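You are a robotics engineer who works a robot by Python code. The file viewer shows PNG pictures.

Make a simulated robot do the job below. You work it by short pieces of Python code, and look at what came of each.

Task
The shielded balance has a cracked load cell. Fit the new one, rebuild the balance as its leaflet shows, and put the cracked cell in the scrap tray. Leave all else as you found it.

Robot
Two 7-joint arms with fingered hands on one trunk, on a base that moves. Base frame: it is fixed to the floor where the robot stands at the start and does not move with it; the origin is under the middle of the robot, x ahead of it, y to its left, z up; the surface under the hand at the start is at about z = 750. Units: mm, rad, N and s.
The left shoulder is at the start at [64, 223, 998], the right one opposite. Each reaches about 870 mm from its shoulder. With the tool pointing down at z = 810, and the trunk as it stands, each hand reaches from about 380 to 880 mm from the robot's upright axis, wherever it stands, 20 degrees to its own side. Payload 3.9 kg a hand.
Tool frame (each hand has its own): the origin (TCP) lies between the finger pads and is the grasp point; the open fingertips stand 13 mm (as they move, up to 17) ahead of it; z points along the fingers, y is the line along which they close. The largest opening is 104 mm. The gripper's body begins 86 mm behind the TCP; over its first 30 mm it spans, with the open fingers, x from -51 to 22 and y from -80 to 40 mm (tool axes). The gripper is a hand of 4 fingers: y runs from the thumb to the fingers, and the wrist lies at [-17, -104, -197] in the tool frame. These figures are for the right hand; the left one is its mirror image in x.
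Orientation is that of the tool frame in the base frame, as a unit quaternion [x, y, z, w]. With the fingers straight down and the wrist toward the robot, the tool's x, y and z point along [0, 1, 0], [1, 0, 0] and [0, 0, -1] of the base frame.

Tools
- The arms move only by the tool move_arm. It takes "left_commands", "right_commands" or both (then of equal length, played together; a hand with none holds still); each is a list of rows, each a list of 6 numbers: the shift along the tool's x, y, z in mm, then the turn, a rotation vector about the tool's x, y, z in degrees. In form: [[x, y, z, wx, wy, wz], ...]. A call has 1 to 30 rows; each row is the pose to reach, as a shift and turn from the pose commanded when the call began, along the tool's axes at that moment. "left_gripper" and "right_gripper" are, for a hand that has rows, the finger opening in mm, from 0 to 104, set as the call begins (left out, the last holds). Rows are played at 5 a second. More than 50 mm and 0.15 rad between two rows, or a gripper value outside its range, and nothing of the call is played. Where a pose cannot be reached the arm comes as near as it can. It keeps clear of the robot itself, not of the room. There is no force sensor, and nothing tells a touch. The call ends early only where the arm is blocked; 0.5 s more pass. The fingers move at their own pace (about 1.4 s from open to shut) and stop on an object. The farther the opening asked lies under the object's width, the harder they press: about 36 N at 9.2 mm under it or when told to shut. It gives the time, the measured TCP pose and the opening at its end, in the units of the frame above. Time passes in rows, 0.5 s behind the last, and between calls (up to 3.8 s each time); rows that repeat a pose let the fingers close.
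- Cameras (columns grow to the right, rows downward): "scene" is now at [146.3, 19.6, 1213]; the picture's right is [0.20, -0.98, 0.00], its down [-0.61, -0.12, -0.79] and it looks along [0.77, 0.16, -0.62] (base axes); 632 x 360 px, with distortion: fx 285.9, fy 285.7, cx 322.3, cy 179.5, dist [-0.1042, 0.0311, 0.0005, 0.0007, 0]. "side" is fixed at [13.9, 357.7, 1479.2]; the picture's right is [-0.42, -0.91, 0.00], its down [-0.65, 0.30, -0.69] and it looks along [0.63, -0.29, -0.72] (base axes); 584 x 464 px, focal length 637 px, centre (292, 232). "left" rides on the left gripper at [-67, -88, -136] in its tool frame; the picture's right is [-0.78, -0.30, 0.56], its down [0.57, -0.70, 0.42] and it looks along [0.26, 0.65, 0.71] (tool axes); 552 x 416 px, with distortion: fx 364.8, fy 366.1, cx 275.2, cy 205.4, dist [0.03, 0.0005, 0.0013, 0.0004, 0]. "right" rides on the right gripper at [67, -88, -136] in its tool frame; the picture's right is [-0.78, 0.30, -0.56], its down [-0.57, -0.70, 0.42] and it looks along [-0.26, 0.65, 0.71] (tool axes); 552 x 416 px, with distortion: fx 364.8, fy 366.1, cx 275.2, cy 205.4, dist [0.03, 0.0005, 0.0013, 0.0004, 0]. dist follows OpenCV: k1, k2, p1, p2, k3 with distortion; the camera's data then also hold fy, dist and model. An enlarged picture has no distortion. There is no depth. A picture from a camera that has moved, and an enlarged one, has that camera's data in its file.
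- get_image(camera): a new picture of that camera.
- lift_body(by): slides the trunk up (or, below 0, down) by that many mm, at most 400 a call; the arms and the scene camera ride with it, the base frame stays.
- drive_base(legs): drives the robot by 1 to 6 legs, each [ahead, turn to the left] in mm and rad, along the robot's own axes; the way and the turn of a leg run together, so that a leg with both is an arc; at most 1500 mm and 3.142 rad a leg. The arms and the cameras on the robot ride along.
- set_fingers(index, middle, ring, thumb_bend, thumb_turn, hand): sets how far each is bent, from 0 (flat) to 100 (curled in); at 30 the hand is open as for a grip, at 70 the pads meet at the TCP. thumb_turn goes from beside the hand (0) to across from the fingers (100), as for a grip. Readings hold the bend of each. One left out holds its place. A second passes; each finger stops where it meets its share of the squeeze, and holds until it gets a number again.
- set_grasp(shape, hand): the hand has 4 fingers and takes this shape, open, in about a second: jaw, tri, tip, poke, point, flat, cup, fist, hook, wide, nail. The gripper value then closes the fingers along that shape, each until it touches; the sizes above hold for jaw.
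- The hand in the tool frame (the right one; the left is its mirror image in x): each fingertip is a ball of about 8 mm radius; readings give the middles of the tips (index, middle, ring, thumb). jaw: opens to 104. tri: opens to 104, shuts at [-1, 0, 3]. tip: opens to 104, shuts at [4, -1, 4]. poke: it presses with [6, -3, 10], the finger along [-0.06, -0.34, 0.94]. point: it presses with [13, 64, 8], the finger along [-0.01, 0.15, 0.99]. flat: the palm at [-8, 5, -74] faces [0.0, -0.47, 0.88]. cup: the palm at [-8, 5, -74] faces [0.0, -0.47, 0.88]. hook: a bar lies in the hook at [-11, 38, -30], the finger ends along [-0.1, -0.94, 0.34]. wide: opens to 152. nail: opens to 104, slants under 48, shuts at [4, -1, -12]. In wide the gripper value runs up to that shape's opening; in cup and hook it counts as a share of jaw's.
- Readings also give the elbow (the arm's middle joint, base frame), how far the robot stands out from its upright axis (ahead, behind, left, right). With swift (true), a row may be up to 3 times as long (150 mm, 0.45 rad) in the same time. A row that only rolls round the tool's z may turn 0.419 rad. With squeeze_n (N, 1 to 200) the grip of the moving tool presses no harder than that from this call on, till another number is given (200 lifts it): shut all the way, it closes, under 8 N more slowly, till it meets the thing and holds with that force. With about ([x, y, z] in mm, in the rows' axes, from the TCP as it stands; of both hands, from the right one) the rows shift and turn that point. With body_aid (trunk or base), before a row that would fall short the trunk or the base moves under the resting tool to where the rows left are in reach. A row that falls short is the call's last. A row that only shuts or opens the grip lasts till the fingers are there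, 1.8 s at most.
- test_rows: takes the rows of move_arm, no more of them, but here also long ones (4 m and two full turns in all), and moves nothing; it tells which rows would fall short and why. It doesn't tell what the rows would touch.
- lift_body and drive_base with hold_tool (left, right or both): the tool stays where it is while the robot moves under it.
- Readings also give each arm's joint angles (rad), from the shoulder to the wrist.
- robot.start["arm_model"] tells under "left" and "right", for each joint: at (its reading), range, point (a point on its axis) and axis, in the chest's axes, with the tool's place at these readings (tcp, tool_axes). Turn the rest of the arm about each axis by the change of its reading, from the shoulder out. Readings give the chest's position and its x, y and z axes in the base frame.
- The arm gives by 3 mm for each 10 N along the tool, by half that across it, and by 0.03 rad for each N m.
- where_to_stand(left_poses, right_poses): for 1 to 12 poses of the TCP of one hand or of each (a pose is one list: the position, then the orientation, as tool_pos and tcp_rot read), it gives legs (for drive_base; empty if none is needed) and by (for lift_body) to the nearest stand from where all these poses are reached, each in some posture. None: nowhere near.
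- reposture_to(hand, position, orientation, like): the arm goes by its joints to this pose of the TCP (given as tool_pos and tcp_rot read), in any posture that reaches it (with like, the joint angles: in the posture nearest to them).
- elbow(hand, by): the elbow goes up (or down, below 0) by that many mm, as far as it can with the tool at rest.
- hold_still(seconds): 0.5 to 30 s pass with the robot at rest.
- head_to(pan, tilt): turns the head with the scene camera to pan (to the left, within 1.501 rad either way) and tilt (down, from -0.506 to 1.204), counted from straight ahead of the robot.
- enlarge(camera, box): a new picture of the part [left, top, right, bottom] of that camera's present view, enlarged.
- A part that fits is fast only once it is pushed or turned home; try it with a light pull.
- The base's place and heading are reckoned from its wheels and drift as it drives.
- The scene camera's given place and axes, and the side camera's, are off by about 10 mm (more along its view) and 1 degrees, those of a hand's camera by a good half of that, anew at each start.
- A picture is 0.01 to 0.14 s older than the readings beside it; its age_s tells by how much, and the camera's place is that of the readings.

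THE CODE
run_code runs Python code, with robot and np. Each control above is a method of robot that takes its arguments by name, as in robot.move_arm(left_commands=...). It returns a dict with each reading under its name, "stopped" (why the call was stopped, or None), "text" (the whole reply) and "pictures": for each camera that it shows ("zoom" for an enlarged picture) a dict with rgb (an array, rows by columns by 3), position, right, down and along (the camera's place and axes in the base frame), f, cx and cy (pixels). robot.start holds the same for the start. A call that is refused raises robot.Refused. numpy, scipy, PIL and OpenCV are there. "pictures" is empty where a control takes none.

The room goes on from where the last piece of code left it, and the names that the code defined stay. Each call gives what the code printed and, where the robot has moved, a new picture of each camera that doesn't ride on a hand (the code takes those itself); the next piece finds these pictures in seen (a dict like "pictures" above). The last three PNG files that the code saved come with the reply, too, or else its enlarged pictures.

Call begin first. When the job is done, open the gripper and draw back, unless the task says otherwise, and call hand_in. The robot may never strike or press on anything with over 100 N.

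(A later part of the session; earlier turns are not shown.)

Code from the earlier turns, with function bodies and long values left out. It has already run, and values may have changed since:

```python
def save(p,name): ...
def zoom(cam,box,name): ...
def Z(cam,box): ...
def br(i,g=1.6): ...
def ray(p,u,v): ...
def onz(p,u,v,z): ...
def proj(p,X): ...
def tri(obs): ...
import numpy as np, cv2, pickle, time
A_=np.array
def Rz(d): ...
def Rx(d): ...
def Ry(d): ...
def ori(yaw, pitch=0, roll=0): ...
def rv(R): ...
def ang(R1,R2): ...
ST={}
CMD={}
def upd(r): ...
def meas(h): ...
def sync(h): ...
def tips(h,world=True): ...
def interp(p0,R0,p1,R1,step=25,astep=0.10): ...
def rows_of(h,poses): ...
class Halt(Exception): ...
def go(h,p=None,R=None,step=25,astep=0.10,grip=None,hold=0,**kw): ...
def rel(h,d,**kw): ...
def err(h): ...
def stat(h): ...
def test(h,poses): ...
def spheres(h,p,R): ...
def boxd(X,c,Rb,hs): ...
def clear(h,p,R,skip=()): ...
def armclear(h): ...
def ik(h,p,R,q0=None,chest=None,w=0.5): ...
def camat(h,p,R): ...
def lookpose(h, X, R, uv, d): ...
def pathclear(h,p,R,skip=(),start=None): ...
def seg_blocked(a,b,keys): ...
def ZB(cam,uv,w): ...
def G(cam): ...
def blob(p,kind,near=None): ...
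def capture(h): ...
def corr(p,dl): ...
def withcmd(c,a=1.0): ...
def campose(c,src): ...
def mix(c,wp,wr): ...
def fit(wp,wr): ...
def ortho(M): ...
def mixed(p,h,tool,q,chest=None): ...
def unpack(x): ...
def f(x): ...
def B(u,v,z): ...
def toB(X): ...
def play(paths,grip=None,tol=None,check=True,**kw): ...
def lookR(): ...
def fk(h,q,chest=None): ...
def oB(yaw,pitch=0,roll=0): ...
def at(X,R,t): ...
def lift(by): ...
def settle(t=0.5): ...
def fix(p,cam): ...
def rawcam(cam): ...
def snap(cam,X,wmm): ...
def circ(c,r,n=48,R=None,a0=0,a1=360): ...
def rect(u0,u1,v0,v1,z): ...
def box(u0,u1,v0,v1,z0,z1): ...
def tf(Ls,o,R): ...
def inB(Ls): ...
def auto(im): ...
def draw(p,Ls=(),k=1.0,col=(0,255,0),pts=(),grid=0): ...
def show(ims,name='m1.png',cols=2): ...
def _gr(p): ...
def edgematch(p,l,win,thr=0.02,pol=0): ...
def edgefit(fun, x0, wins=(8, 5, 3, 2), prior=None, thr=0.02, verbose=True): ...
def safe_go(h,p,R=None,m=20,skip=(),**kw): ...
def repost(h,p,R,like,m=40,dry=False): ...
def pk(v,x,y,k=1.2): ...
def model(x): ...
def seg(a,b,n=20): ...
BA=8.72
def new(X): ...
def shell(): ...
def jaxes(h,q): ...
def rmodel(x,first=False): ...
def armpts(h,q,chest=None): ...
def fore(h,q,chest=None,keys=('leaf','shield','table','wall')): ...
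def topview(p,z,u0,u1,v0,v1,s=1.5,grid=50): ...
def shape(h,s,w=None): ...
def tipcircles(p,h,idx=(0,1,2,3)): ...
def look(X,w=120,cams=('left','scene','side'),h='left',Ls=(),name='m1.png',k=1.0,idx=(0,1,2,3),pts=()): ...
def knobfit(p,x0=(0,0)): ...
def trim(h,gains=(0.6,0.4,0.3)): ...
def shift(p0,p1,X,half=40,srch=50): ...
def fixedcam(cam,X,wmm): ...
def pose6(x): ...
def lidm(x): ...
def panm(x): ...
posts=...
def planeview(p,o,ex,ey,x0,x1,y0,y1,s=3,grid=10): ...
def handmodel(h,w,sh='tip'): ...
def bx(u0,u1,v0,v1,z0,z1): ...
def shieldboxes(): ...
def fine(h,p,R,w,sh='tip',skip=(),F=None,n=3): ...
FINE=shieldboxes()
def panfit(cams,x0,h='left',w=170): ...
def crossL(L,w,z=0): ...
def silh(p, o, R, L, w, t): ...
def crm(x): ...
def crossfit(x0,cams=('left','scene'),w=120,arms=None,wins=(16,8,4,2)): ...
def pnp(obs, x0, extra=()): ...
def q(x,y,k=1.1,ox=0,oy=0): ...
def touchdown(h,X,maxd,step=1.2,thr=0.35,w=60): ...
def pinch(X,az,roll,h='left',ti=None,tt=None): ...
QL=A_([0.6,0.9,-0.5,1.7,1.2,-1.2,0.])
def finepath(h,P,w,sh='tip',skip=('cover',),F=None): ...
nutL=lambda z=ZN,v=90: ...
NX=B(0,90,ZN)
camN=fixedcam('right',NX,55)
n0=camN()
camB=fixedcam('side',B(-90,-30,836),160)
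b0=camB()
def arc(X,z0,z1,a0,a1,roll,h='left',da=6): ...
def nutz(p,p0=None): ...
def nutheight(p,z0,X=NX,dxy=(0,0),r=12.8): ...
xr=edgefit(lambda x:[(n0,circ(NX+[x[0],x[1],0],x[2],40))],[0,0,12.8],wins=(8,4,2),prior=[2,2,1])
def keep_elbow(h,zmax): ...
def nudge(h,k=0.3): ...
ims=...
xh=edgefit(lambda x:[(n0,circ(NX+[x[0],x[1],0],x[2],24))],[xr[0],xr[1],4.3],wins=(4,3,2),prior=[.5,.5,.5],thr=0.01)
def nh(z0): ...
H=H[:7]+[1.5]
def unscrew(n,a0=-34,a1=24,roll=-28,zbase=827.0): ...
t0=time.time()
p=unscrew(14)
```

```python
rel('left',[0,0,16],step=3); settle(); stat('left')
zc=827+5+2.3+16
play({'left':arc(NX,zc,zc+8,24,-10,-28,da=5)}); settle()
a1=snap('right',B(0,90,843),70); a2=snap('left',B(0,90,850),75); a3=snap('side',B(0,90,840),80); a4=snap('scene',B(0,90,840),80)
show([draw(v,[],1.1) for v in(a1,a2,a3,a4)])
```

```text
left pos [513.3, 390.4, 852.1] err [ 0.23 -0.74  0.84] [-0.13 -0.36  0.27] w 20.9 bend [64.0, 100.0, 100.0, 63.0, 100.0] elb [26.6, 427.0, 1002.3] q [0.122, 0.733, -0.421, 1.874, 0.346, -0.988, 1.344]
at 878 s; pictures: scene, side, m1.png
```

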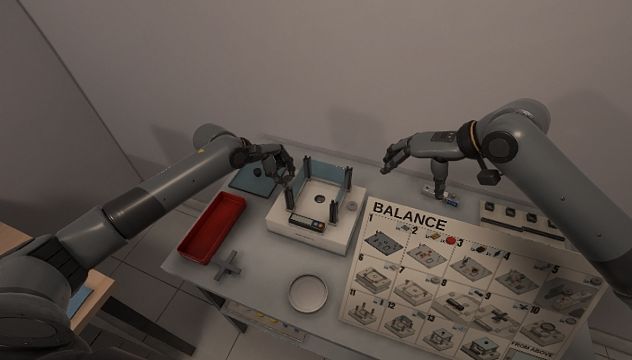

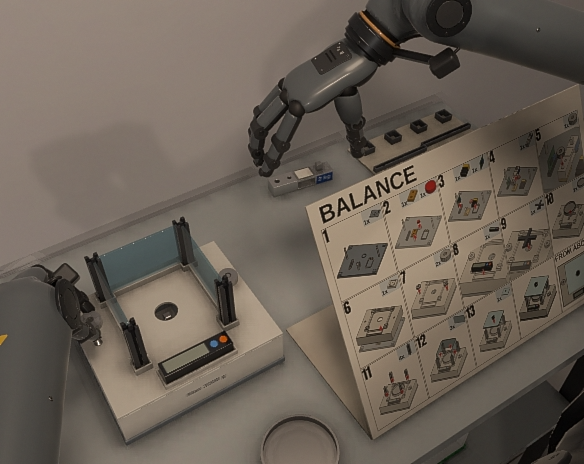

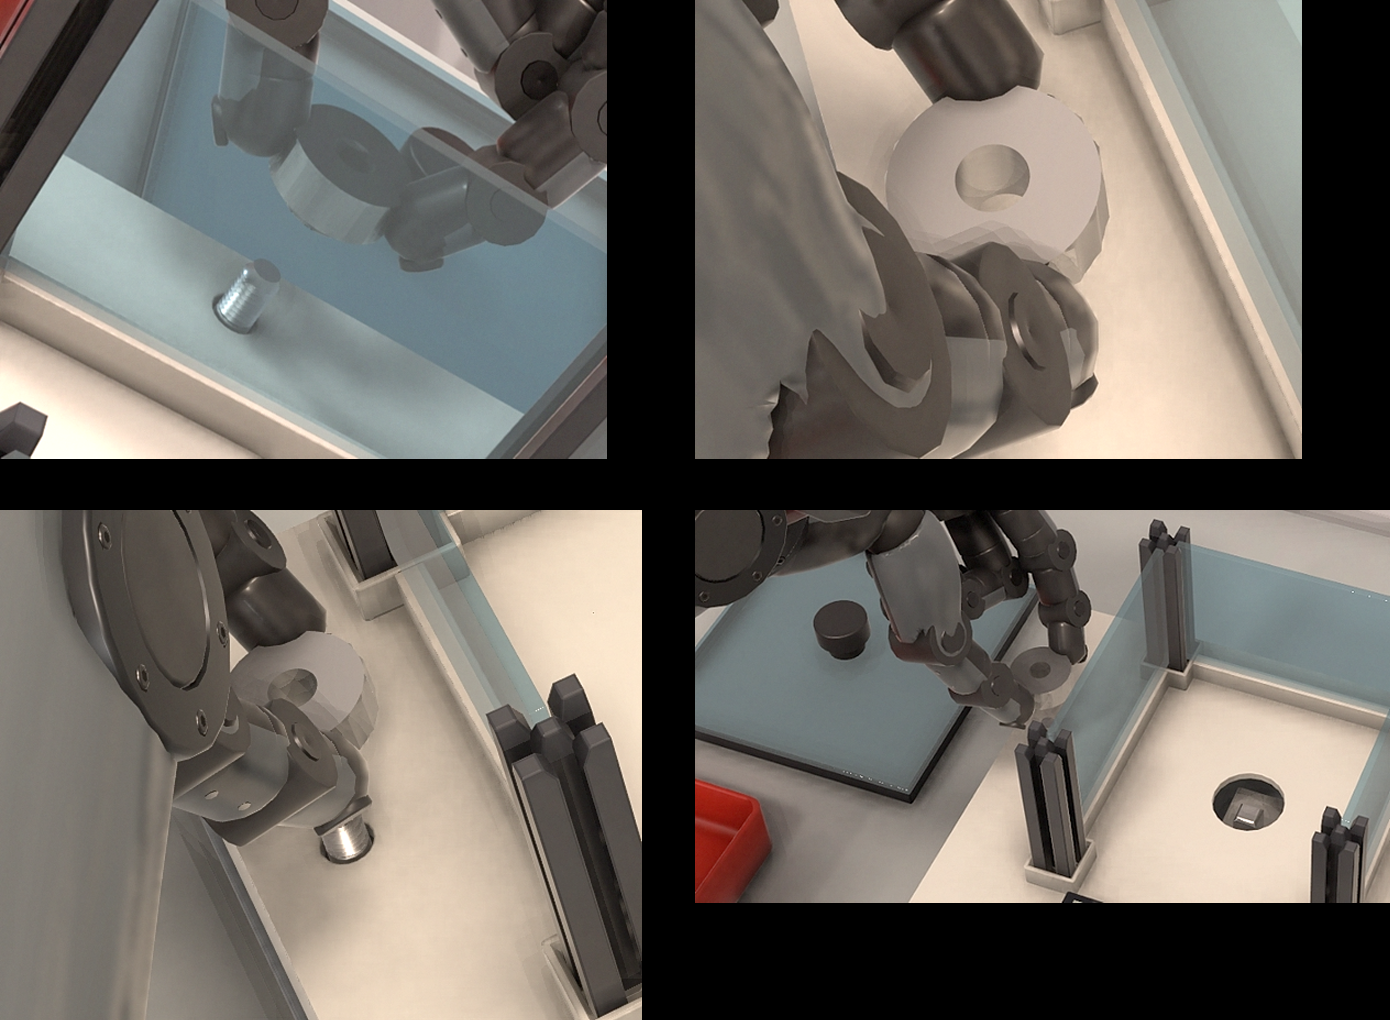

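```python
def nutfit(ps,x0,r=12.57,rh=4.3,wins=(14,7,3,2),tilt=True,arcs=None):
    def m(x):
        o,R=pose6(np.r_[x,0]); out=[]
        for p in ps: out+=[(p,circ(o,rh,24,R)),(p,circ(o,r,40,R))]
        return out
    x=edgefit(m,x0,wins=wins,prior=[3,3,3]+([5,5] if tilt else [.01,.01]),thr=0.012); print('nut',x); return x,m(x)
x,M_=nutfit([a1,a2,a3],[0,90,862,0,0]); im1=[draw(p,[l for q_,l in M_ if q_ is p],0.8) for p in(a1,a2,a3)]
pm,Rm=meas('left'); tn=Rm.T@(B(*x[:3])-pm); print('nut top in tool',tn)
NLP=(-158,112); R=CMD['left'][1]
W=[at(B(0,135,875),R,tn),at(B(-158,135,860),R,tn),at(B(*NLP,800),R,tn),at(B(*NLP,770),R,tn)]
print([fine('left',*w,22,n=1) for w in W],[clear('left',*w,skip=('table',)) for w in W])
for w in W: go('left',*w,step=15)
settle(); stat('left')
ps=[snap('left',B(*NLP,768),75),snap('scene',B(*NLP,768),75)]
x,M_=nutfit(ps,[*NLP,770,x[3],x[4]]); show(im1+[draw(p,[l for q_,l in M_ if q_ is p],0.8) for p in ps],cols=3)
```

```text
fit n 165 of 198 med px 0.55
nut [ -0.26  89.55 863.78  -2.15  -0.5 ]
nut top in tool [-5.2  -0.86 -1.27]
[[(48.7, 'cover')], [(44.7, 'cover')], [(10.6, 'cover')], [(9.7, 'cover')]] [(47.324321810837525, 'bal'), (33.46421096039847, 'bal'), (-14.700751790189557, 'bal'), (-14.700751790189557, 'bal')]
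left pos [355.0, 388.0, 765.8] err [-1.27 -0.56 -0.6 ] [-0.06  0.23 -0.1 ] w 21.3 bend [63.0, 100.0, 100.0, 62.0, 100.0] elb [-82.1, 463.9, 1071.0] q [-0.234, 1.058, -0.367, 1.97, 1.096, -0.574, 0.414]
fit n 122 of 132 med px 0.41
nut [-157.05  110.78  767.21   -1.66   -2.68]
at 890 s; pictures: scene, side, m1.png
```

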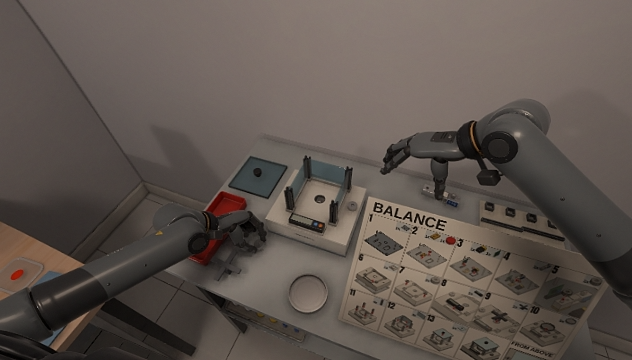

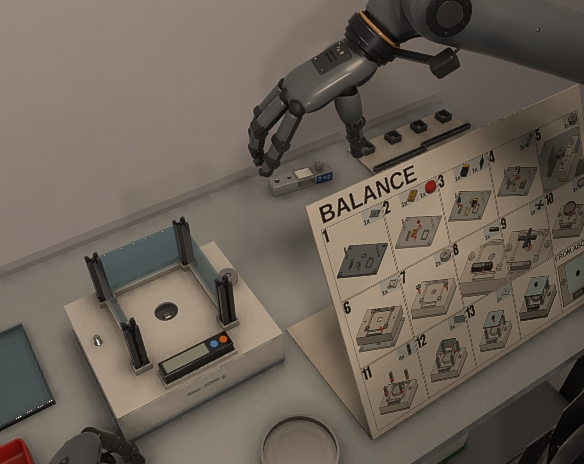

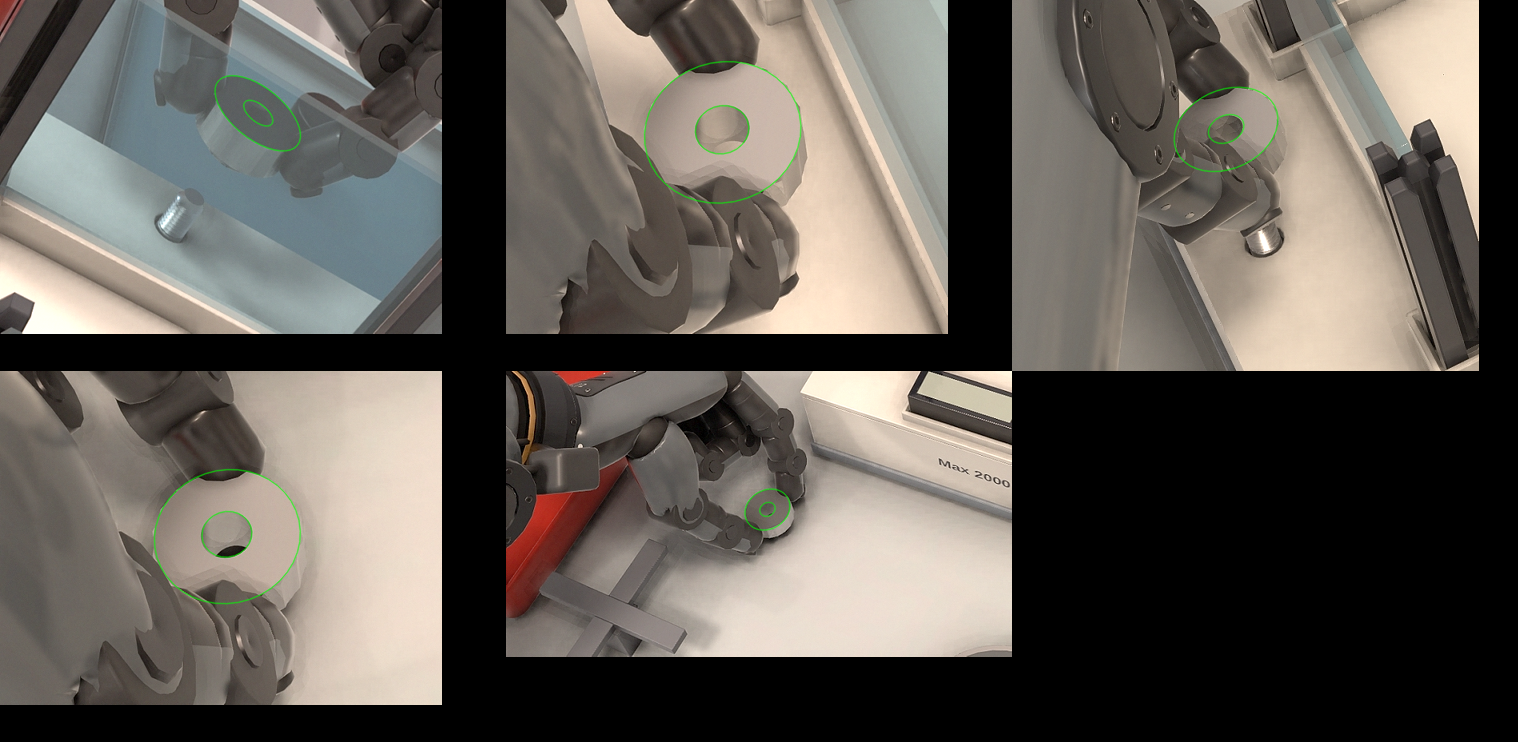

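```python
hit=touchdown('left',B(*x[:3]),5,step=1.0,thr=0.25,w=50)
go('left',grip=34); settle(); nL_park=CMD['left']; rel('left',[0,0,25],step=6); settle()
ps=[snap('left',B(*NLP,765),75),snap('scene',B(*NLP,765),75)]
x,M_=nutfit(ps,[*x[:2],765,0,0],tilt=False); NLP=x[:3]; show([draw(p,[l for q_,l in M_ if q_ is p],1) for p in ps])
go('left',CMD['left'][0]+Rz(BA)@[10,25,90]); stat('left')
```

```text
1.0 [355.1, 388.3, 765.2] [-0.  0.] 1.0
2.0 [357.2, 386.9, 763.9] [-0. -0.] 1.0
3.0 [356.0, 387.9, 762.5] [-0.01  0.16] 0.94
4.0 [356.8, 388.5, 762.4] [0.05 0.34] 0.86
fit n 126 of 132 med px 0.5
nut [-156.92  110.53  764.72    0.     -0.  ]
left pos [362.1, 414.4, 878.1] err [-0.26 -0.39  0.7 ] [-0.06  0.27  0.06] w 35.0 bend [58.0, 93.0, 95.0, 56.0, 100.0] elb [-89.0, 490.7, 1137.3] q [-0.325, 1.278, -0.086, 2.149, 1.326, -0.684, 0.471]
at 909 s; pictures: scene, side, m1.png
```

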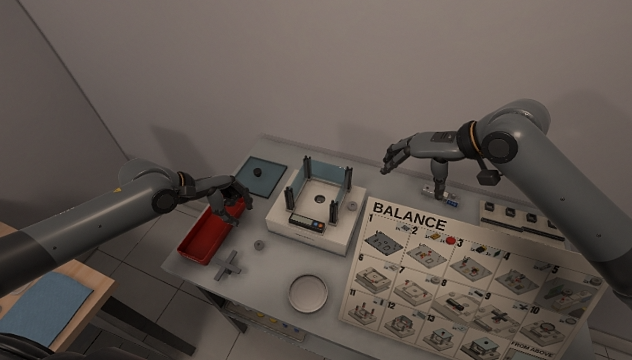

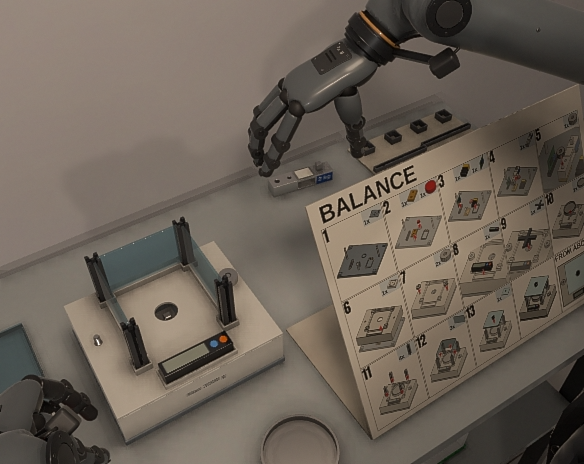

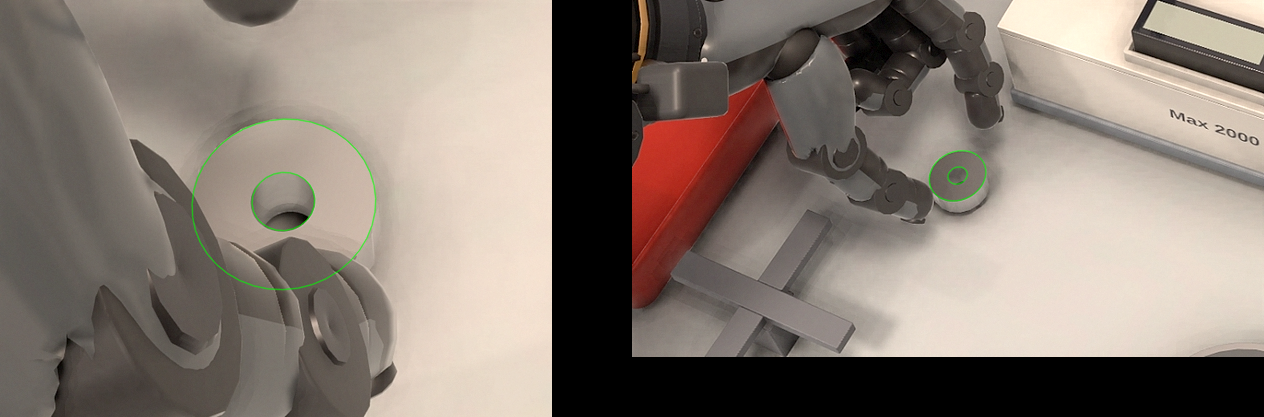

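```python
XR=B(0,-90,828)
QR=A_([1.2,0.7,-1.1,1.5,1.2,-1.1,0.])
print('right hand, pane in')
for roll in(15,30,45,60):
    for az in(-25,-10,10,25,38):
        p,R=pinch(XR,az,roll,'right'); q_,e=ik('right',p,R,QR); print(roll,az,fine('right',p,R,34,skip=('cover',),n=1),fore('right',q_,keys=('leaf',)),round(e))
print('left hand, pane out')
for roll in(0,):
  for az in(-145,-135,-125,-110,-90,-70,-60,-50,-40):
    p,R=pinch(XR,az,roll); q_,e=ik('left',p,R,QL); print(az,fine('left',p,R,34,skip=('cover','paneR'),n=2),fore('left',q_,keys=('leaf','shield')),round(e),q_)
print('pane grip')
for yaw,roll in((90,0),(90,-15),(90,15)):
    R=oB(yaw,0,roll); p=B(0,-58,888); q_,e=ik('right',p,R,QR); print(roll,R[:,2]@Rz(BA),fine('right',p,R,34,'tri',skip=('paneR',),n=2),fore('right',q_,keys=('leaf',)),round(e),q_)
```

```text
right hand, pane in
15 -25 [(-5.4, 'leaf')] (3, 'leaf') 0
15 -10 [(-36.0, 'leaf')] (-27, 'leaf') 0
15 10 [(-50.6, 'leaf')] (-34, 'leaf') 0
15 25 [(-31.2, 'leaf')] (-38, 'leaf') 0
15 38 [(-8.3, 'leaf')] (-43, 'leaf') 0
30 -25 [(-38.4, 'leaf')] (-27, 'leaf') 0
30 -10 [(-48.5, 'leaf')] (-41, 'leaf') 0
30 10 [(-38.1, 'leaf')] (-38, 'leaf') 0
30 25 [(-8.7, 'leaf')] (-43, 'leaf') 0
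30 38 [(6.4, 'paneR')] (-46, 'leaf') 0
45 -25 [(-37.3, 'leaf')] (-28, 'leaf') 0
45 -10 [(-57.8, 'leaf')] (-45, 'leaf') 0
45 10 [(-16.2, 'leaf')] (-44, 'leaf') 0
45 25 [(10.4, 'railR')] (-45, 'leaf') 0
45 38 [(5.4, 'railR')] (-46, 'leaf') 0
60 -25 [(-45.2, 'leaf')] (-37, 'leaf') 0
60 -10 [(-41.9, 'leaf')] (-33, 'leaf') 0
60 10 [(9.1, 'leaf')] (-42, 'leaf') 0
60 25 [(9.3, 'railR')] (-40, 'leaf') 0
60 38 [(4.4, 'railR')] (-43, 'leaf') 0
left hand, pane out
-145 [(4.3, 'railR'), (6.2, 'post1-1')] (42, 'shield') 0 [ 1.04  0.24 -0.71  0.75  1.47 -1.75 -1.87]
-135 [(1.4, 'railR'), (12.2, 'post1-1')] (42, 'shield') 0 [ 0.96  0.31 -0.69  0.92  1.49 -1.66 -1.68]
-125 [(-0.7, 'railR'), (18.8, 'post1-1')] (42, 'shield') 0 [ 0.88  0.38 -0.67  1.06  1.49 -1.57 -1.5 ]
-110 [(-2.8, 'railR'), (18.3, 'post1-1')] (42, 'shield') 0 [ 0.78  0.46 -0.67  1.25  1.47 -1.4  -1.23]
-90 [(-3.9, 'railR'), (12.0, 'post1-1')] (42, 'shield') 0 [ 0.68  0.57 -0.71  1.48  1.36 -1.17 -0.84]
-70 [(-2.1, 'railR'), (9.2, 'post1-1')] (42, 'shield') 0 [ 0.59  0.65 -0.76  1.65  1.11 -0.99 -0.38]
-60 [(-0.2, 'railR'), (6.0, 'post1-1')] (42, 'shield') 0 [ 0.54  0.65 -0.77  1.71  0.92 -0.95 -0.13]
-50 [(0.9, 'post1-1'), (2.1, 'railR')] (42, 'shield') 0 [ 0.48  0.62 -0.76  1.75  0.72 -0.97  0.11]
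-40 [(-1.4, 'post-1-1'), (0.4, 'post1-1')] (38, 'leaf') 0 [ 0.45  0.59 -0.78  1.77  0.53 -0.99  0.34]
pane grip
0 [ 0.  0. -1.] [(8.9, 'leaf'), (22.9, 'post1-1')] (44, 'leaf') 0 [ 1.07  0.44 -1.09  1.4   1.42 -0.98 -0.47]
-15 [ 0.26 -0.   -0.97] [(-23.7, 'leaf'), (34.3, 'post1-1')] (21, 'leaf') 0 [ 1.06  0.54 -1.24  1.62  1.07 -0.8  -0.26]
15 [-0.26  0.   -0.97] [(10.9, 'post1-1'), (12.9, 'paneB')] (46, 'leaf') 0 [ 1.1   0.28 -0.94  1.06  1.61 -1.21 -0.62]
at 909 s; pictures: none, as the robot has not moved
```

```python
safe_go('left',B(-90,190,1000),oB(-30)); stat('left')
R=oB(85,-8); p=lookpose('right',B(-10,-70,850),R,(150,200),260); print(toB(p),pathclear('right',p,R))
safe_go('right',p,R,m=15); settle(); stat('right'); print(fore('right',ST['right_joint angles']))
r1=snap('right',B(0,-62,850),170); r2=snap('right',B(-35,-62,822),70); r3=snap('side',B(0,-58,850),130); r4=snap('right',B(-52,-58,893),50)
Ls=inB(box(-47,47,-59.5,-56.5,816,825)+rect(-54,54,-59.5,-56.5,894))
show([draw(v,Ls,1.2) for v in(r1,r2,r3,r4)])
```

```text
left pos [410.9, 472.2, 1001.4] err [-0.84  0.29  1.4 ] [0.09 0.06 0.09] w 35.9 bend [57.0, 93.0, 95.0, 56.0, 100.0] elb [-33.2, 519.9, 1197.1] q [0.016, 1.497, -0.024, 2.072, 1.593, -0.958, -0.152]
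[  56.15 -112.53  941.  ] (22.113779616871, 'shield')
right pos [602.6, 194.6, 941.4] err [ 0.54 -0.43  0.4 ] [ 0.19  0.15 -0.05] w 96.8 bend [30.0, 30.0, 30.0, 35.0, 97.0] elb [410.5, -160.2, 1119.3] q [1.096, 0.396, -0.853, 1.269, 1.299, -1.288, -0.485]
(70, 'leaf')
at 919 s; pictures: scene, side, m1.png
```

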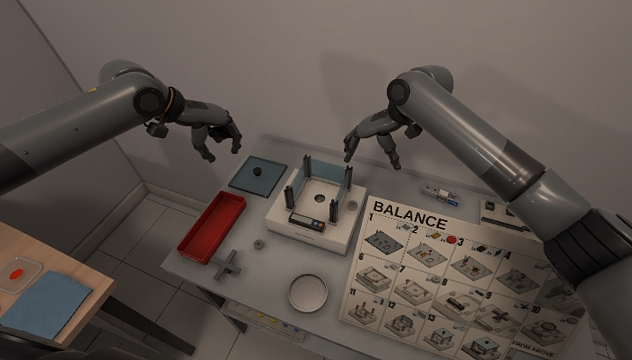

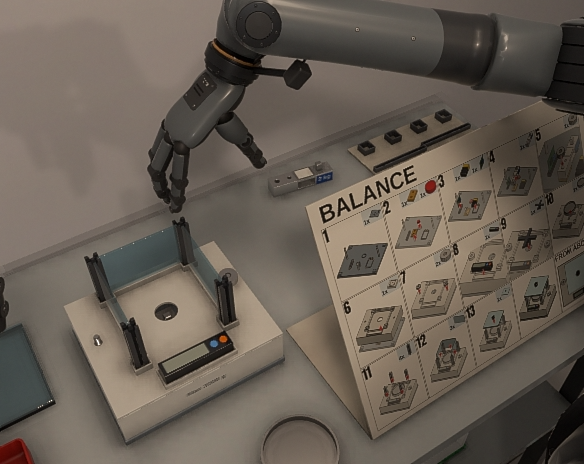

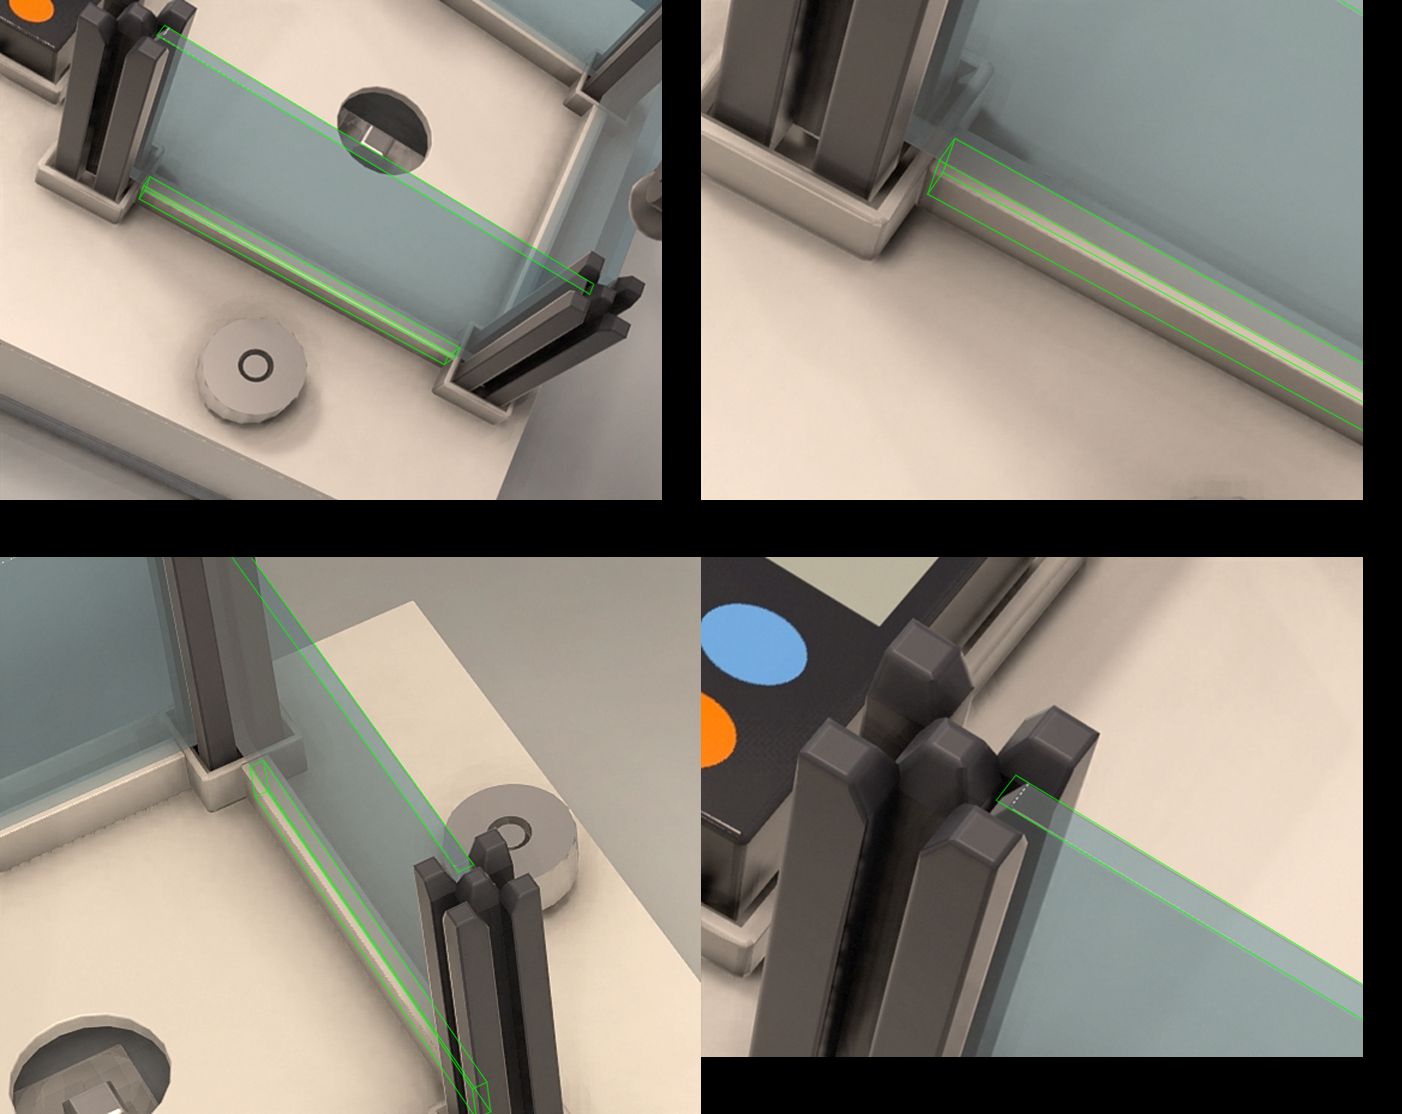

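```python
for s_,k in((1,'L'),(-1,'R')):
    FINE['rail'+k]=bx(-48,48,s_*55,s_*61,816,824); FINE['pane'+k]=bx(-54,54,s_*56.5,s_*59.5,824,894)
FINE['railB']=bx(55,61,-48,48,816,824); FINE['paneB']=bx(56.5,59.5,-54,54,824,894)
shape('right','tri',26); print(ST['right_fingertips'])
Rpn=oB(90,0,8); tpn=A_([-0.5,-0.7,3.7]); ppn,_=at(B(0,-58,884),Rpn,tpn)
print([fine('right',ppn+[0,0,dz],Rpn,26,'tri',skip=('paneR',),n=2) for dz in(0,40,85)])
P=interp(*CMD['right'],ppn+[0,0,45],Rpn); print(finepath('right',P,26,'tri'))
play({'right':P}); go('right',ppn+[0,0,22],step=10); trim('right'); stat('right'); print(toB(tips('right')),fore('right',ST['right_joint angles']))
ps=look(B(0,-58,895),130,cams=('right','scene','side'),h='right',Ls=inB(rect(-54,54,-59.5,-56.5,894)),k=1.1,idx=(0,1,3))
```

```text
[[9.0, 21.1, 3.8], [-10.6, 20.2, 4.5], [-29.9, -7.9, -53.5], [0.5, -21.9, 2.8]]
[[(16.5, 'post1-1'), (18.7, 'paneB')], [(41.6, 'post1-1'), (44.3, 'post-1-1')], [(74.8, 'post1-1'), (76.7, 'post-1-1')]]
(27.7, 'paneR')
right pos [537.7, 241.3, 909.7] err [-0.51  0.18 -0.03] [-0.11  0.04 -0.32] w 24.5 bend [60.0, 60.0, 95.0, 61.0, 100.0] elb [395.3, -145.3, 1095.1] q [1.014, 0.3, -0.845, 1.26, 1.386, -1.225, -0.531]
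[[ -9.78 -35.89 907.16]
 [  9.52 -36.91 903.72]
 [ 36.6  -65.06 958.5 ]
 [ -1.46 -78.94 907.04]] (43, 'leaf')
at 931 s; pictures: scene, side, m1.png
```

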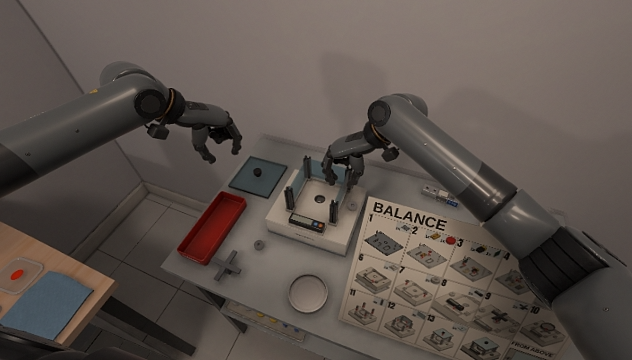

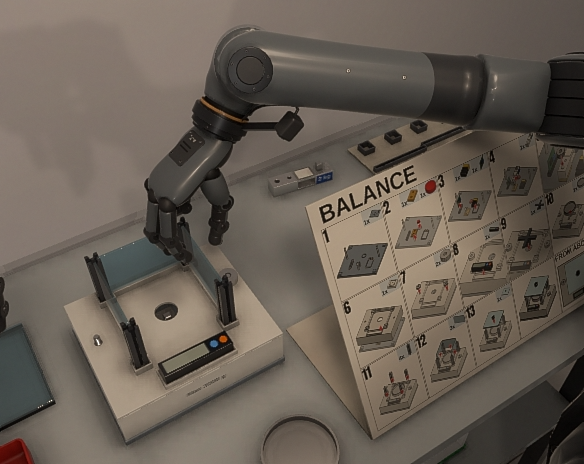

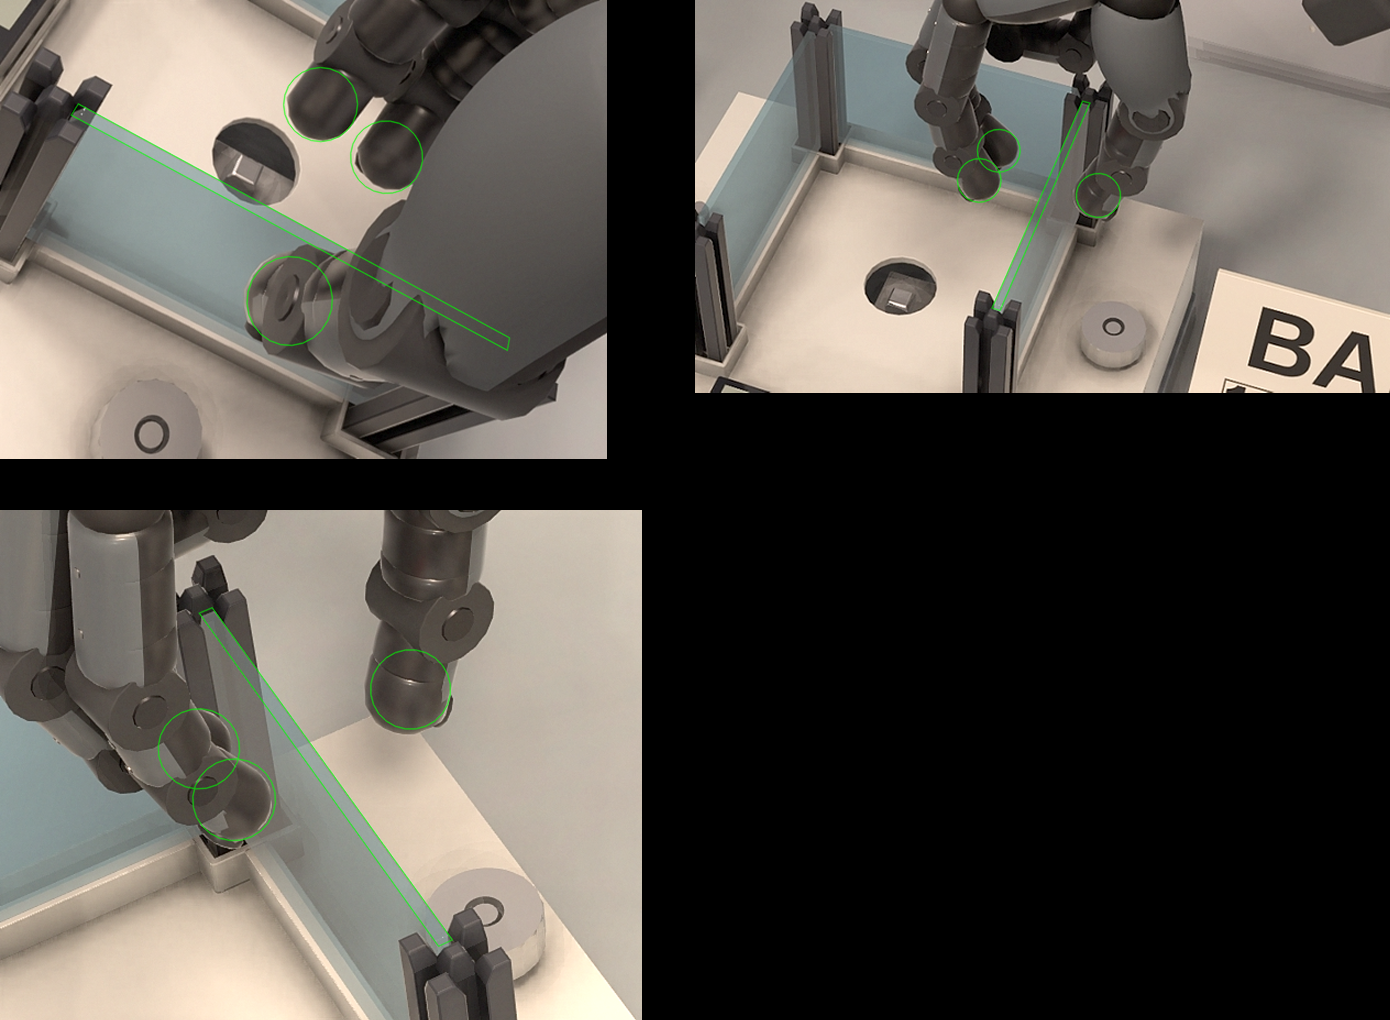

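```python
camP=fixedcam('side',B(0,-58,880),170); P0_=camP(); PF=B(-58,-58,890); PB=B(58,-58,890)
def postshift():
    p=camP(); return np.round(shift(P0_,p,PF,half=25,srch=35)[0],2),np.round(shift(P0_,p,PB,half=25,srch=35)[0],2)
go('right',ppn,step=6); settle(); stat('right'); print(fore('right',ST['right_joint angles']))
go('right',grip=0,squeeze_n=12); settle(); stat('right'); print(toB(tips('right')),postshift())
pane_grip=meas('right')
rel('right',[0,0,12],step=3); settle(); stat('right'); print(postshift())
ps=look(B(0,-58,870),150,cams=('right','side'),h='right',Ls=inB(box(-54,54,-59.5,-56.5,836,906)),k=1.2,idx=(0,1,3))
```

```text
right pos [537.6, 240.3, 888.3] err [-0.61 -0.82  0.57] [-0.11  0.04 -0.32] w 24.5 bend [60.0, 60.0, 95.0, 61.0, 100.0] elb [388.5, -140.7, 1088.9] q [0.991, 0.286, -0.857, 1.229, 1.377, -1.199, -0.564]
(31, 'leaf')
right pos [538.0, 241.2, 888.6] err [-0.21  0.08  0.87] [-0.11  0.04 -0.32] w 0.0 bend [67.0, 71.0, 100.0, 70.0, 100.0] elb [388.0, -141.8, 1087.8] q [0.991, 0.284, -0.857, 1.229, 1.377, -1.197, -0.562]
[[ -7.51 -52.95 885.09]
 [  9.57 -51.45 884.39]
 [ 38.01 -62.6  946.63]
 [ -0.73 -67.29 885.76]] (array([ 0.14, -0.01]), array([-9.19, -4.43]))
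right pos [538.0, 242.8, 900.3] err [-0.21  1.68  0.57] [-0.1  -0.07 -0.32] w 0.0 bend [67.0, 71.0, 100.0, 70.0, 100.0] elb [392.1, -144.5, 1090.2] q [1.002, 0.295, -0.848, 1.25, 1.379, -1.213, -0.543]
(array([ 0.2 , -0.03]), array([-2.09, -5.84]))
at 936 s; pictures: scene, side, m1.png
```

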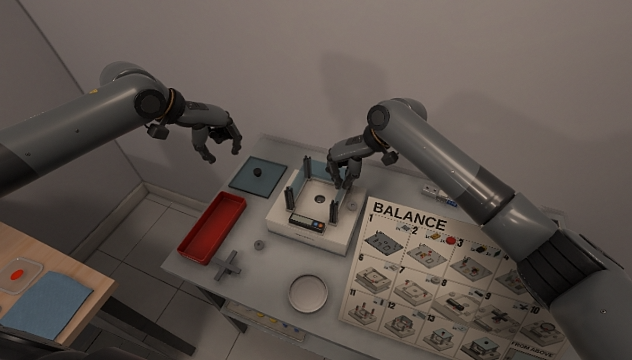

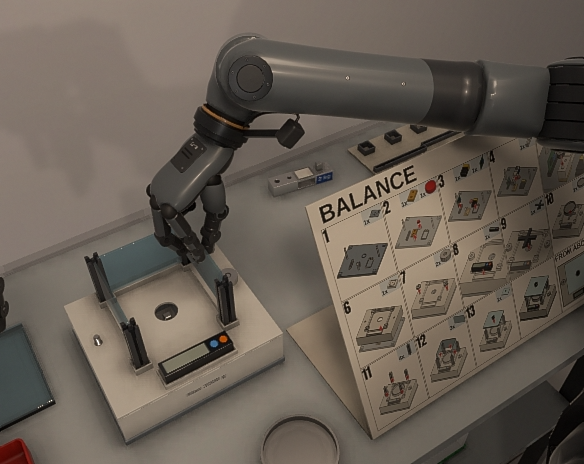

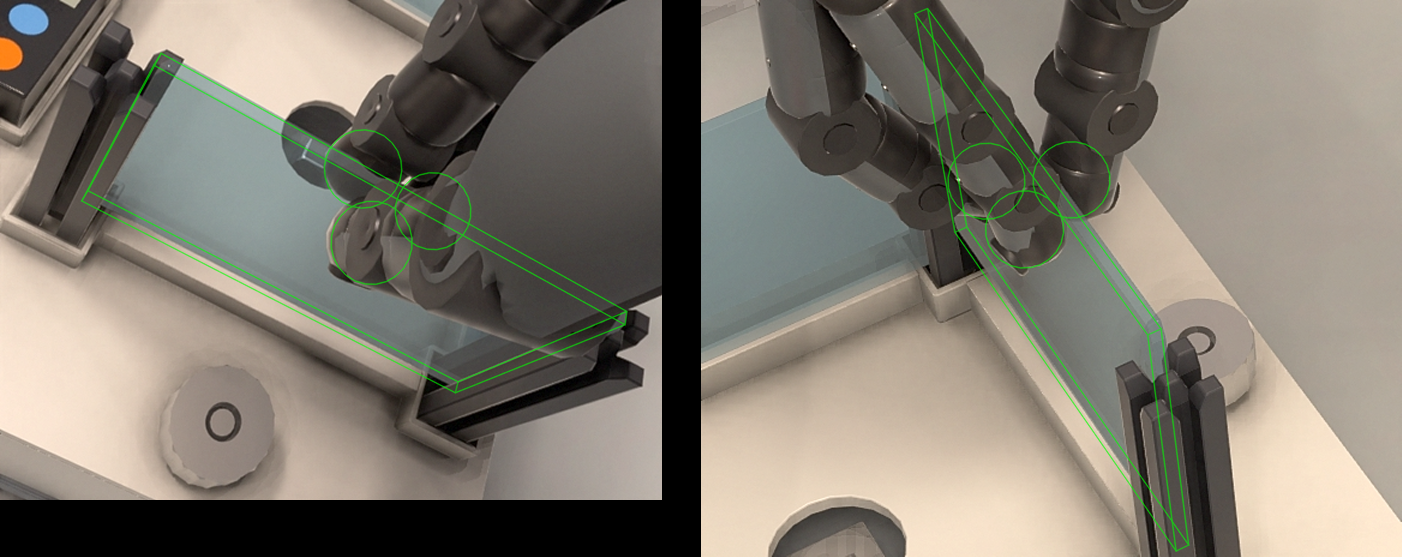

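```python
rel('right',[0,-0.7,30],step=5); settle(); print(postshift()[0])
rel('right',[0,0,42],step=5); settle(); stat('right'); print(postshift())
pane_out=CMD['right']
ps=look(B(0,-58,910),190,cams=('right','side','scene'),h='right',Ls=inB(box(-54,54,-59.5,-56.5,908,978)+posts),k=1.2,idx=(0,1,3))
```

```text
[ 0.14 -0.05]
right pos [538.0, 242.0, 971.1] err [-0.21  1.58 -0.63] [-0.06 -0.07  0.25] w 0.0 bend [68.0, 71.0, 100.0, 70.0, 100.0] elb [403.3, -146.6, 1114.8] q [1.073, 0.335, -0.784, 1.337, 1.414, -1.319, -0.457]
(array([ 0.06, -0.05]), array([-0.1 ,  0.03]))
at 941 s; pictures: scene, side, m1.png
```

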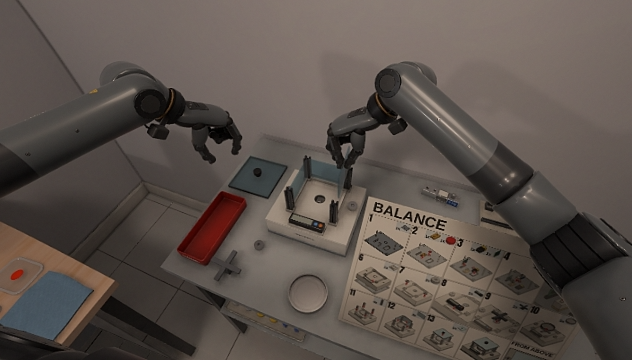

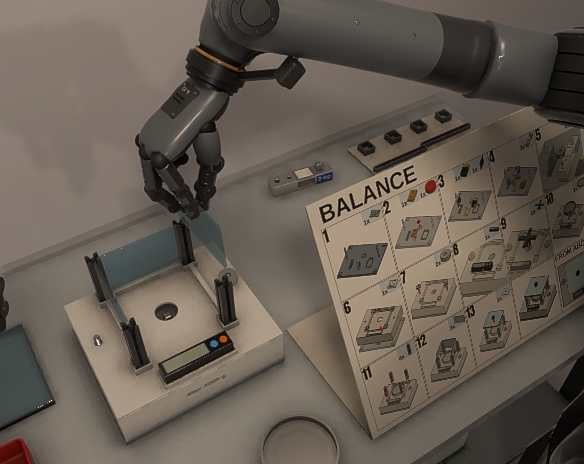

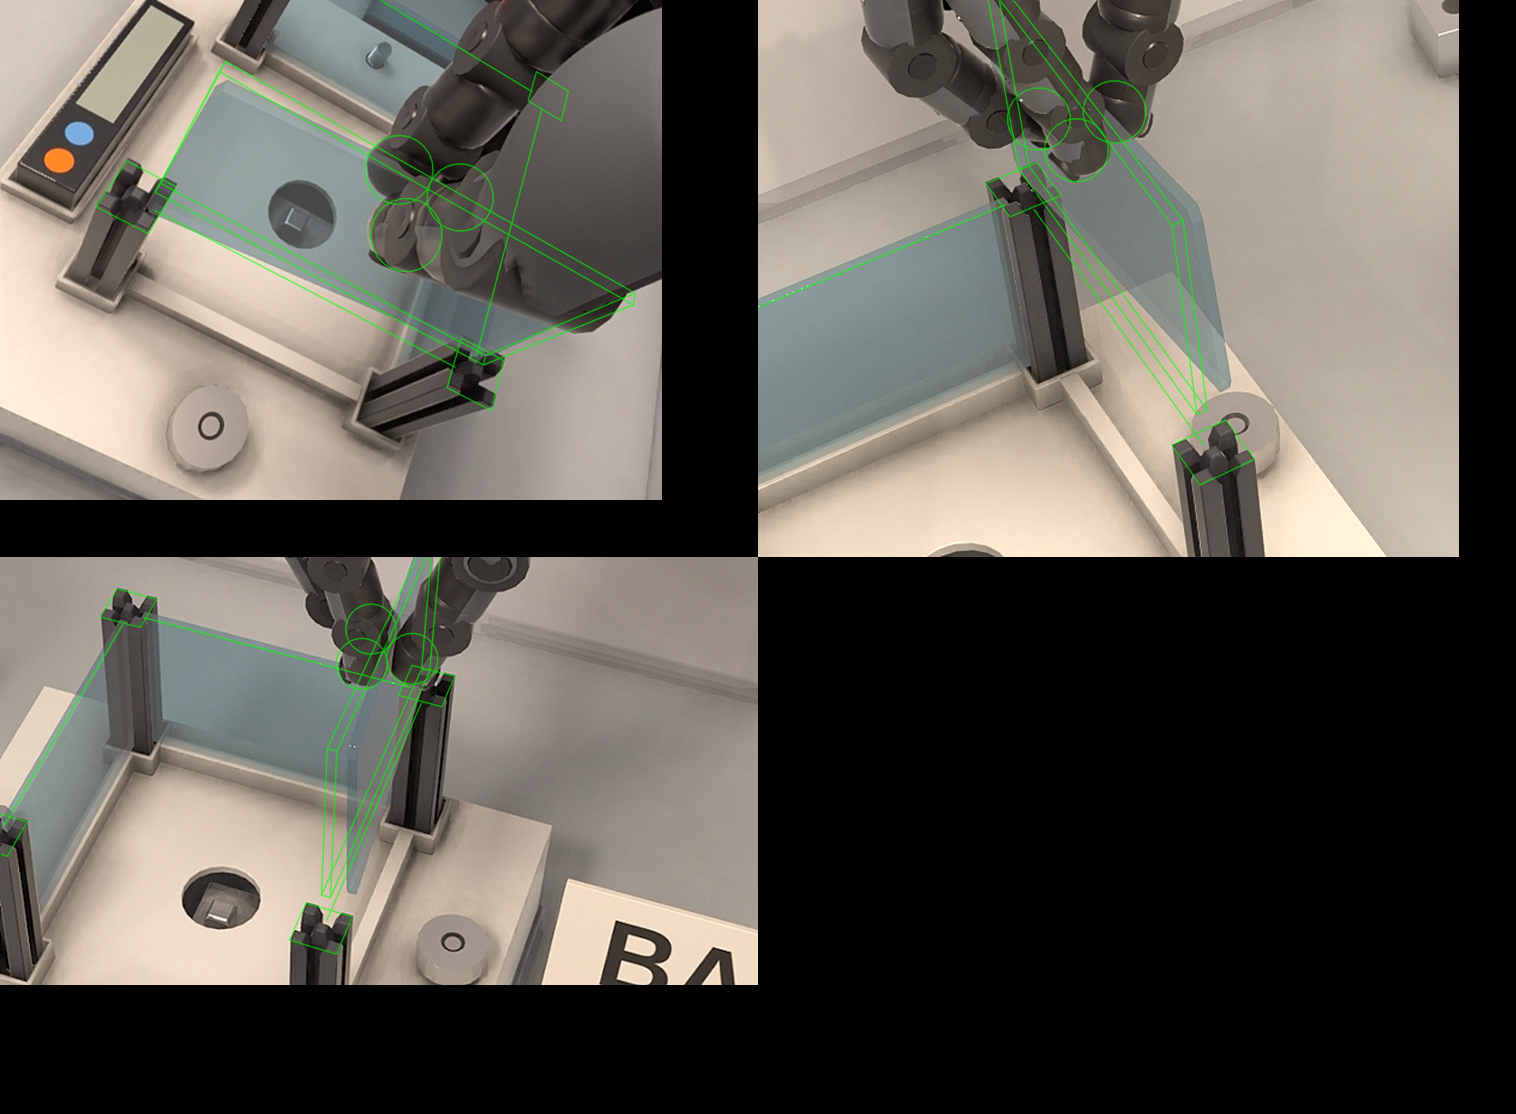

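```python
go('right',B(25,-275,1010),step=15); settle(); stat('right'); print(fore('right',ST['right_joint angles']))
paneF=FINE.pop('paneR')
for roll in(0,10):
  for az in(-150,-140,-130,-110,-90,-70,-60,-55):
    p,R=pinch(B(0,-90,828.3),az,roll); print(roll,az,'closed',fine('left',p,R,24,skip=('cover',),n=2),'open',fine('left',p,R,34,skip=('cover',),n=2),'up',fine('left',p+[0,0,8],R,34,skip=('cover',),n=1))
p,R=pinch(B(0,-90,828.3),-100,0); stat('left'); print(test('left',[(p+[0,0,120],R),(p,R),pinch(B(0,-90,828.3),-145,0),pinch(B(0,-90,828.3),-60,0)]))
pr=snap('right',CMD['right'][0]+[0,0,-30],170); save({'rgb':auto(pr['rgb'])},'z1.png')
```

```text
right pos [595.8, 29.7, 1009.6] err [-0.1  -0.02 -0.4 ] [-0.06 -0.07  0.25] w 0.0 bend [68.0, 71.0, 100.0, 70.0, 100.0] elb [392.1, -283.6, 1121.1] q [0.874, 0.768, -0.525, 1.569, 1.641, -1.539, -0.653]
(92, 'leaf')
0 -150 closed [(5.5, 'post1-1'), (10.5, 'railR')] open [(3.6, 'post1-1'), (7.2, 'railR')] up [(3.6, 'post1-1')]
0 -140 closed [(7.8, 'railR'), (10.6, 'post1-1')] open [(4.1, 'railR'), (9.1, 'post1-1')] up [(6.7, 'railR')]
0 -130 closed [(5.6, 'railR'), (16.6, 'post1-1')] open [(1.8, 'railR'), (15.4, 'post1-1')] up [(4.0, 'railR')]
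0 -110 closed [(2.9, 'railR'), (18.3, 'post1-1')] open [(-2.4, 'railR'), (18.3, 'post1-1')] up [(1.6, 'railR')]
0 -90 closed [(1.8, 'railR'), (12.0, 'post1-1')] open [(-3.5, 'railR'), (12.0, 'post1-1')] up [(1.5, 'railR')]
0 -70 closed [(3.3, 'railR'), (9.2, 'post1-1')] open [(-1.1, 'railR'), (9.2, 'post1-1')] up [(2.1, 'railR')]
0 -60 closed [(4.6, 'railR'), (6.0, 'post1-1')] open [(0.7, 'railR'), (6.0, 'post1-1')] up [(3.5, 'railR')]
0 -55 closed [(3.2, 'post1-1'), (5.4, 'railR')] open [(1.8, 'railR'), (3.2, 'post1-1')] up [(3.3, 'post1-1')]
10 -150 closed [(9.3, 'railR'), (9.9, 'post1-1')] open [(6.4, 'railR'), (8.0, 'post1-1')] up [(8.0, 'post1-1')]
10 -140 closed [(7.1, 'railR'), (16.4, 'post1-1')] open [(3.5, 'railR'), (14.8, 'post1-1')] up [(7.5, 'railR')]
10 -130 closed [(5.1, 'railR'), (23.5, 'post1-1')] open [(1.4, 'railR'), (21.2, 'post1-1')] up [(4.5, 'railR')]
10 -110 closed [(2.7, 'railR'), (22.7, 'post1-1')] open [(-2.0, 'railR'), (22.7, 'post1-1')] up [(1.5, 'railR')]
10 -90 closed [(1.8, 'railR'), (14.0, 'post-1-1')] open [(-3.5, 'railR'), (13.7, 'post-1-1')] up [(1.3, 'railR')]
10 -70 closed [(3.1, 'railR'), (3.2, 'post-1-1')] open [(-1.5, 'railR'), (2.5, 'post-1-1')] up [(1.7, 'railR')]
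10 -60 closed [(-0.3, 'post-1-1'), (4.7, 'railR')] open [(-1.3, 'post-1-1'), (0.6, 'railR')] up [(-1.0, 'post-1-1')]
10 -55 closed [(-1.0, 'post-1-1'), (5.5, 'railR')] open [(-2.7, 'post-1-1'), (1.7, 'railR')] up [(-2.7, 'post-1-1')]
left pos [410.7, 471.8, 1000.9] err [-1.04 -0.11  0.9 ] [0.09 0.06 0.18] w 35.9 bend [57.0, 93.0, 95.0, 56.0, 100.0] elb [-33.2, 519.8, 1197.8] q [0.016, 1.494, -0.033, 2.07, 1.585, -0.953, -0.152]
every row is in reach
left fingertips at the last pose, as now bent (base frame): [[559.0, 189.0, 828.0], [550.0, 223.0, 877.0], [559.0, 240.0, 885.0], [526.0, 228.0, 827.0]]
at 945 s; pictures: scene, side, z1.png
```

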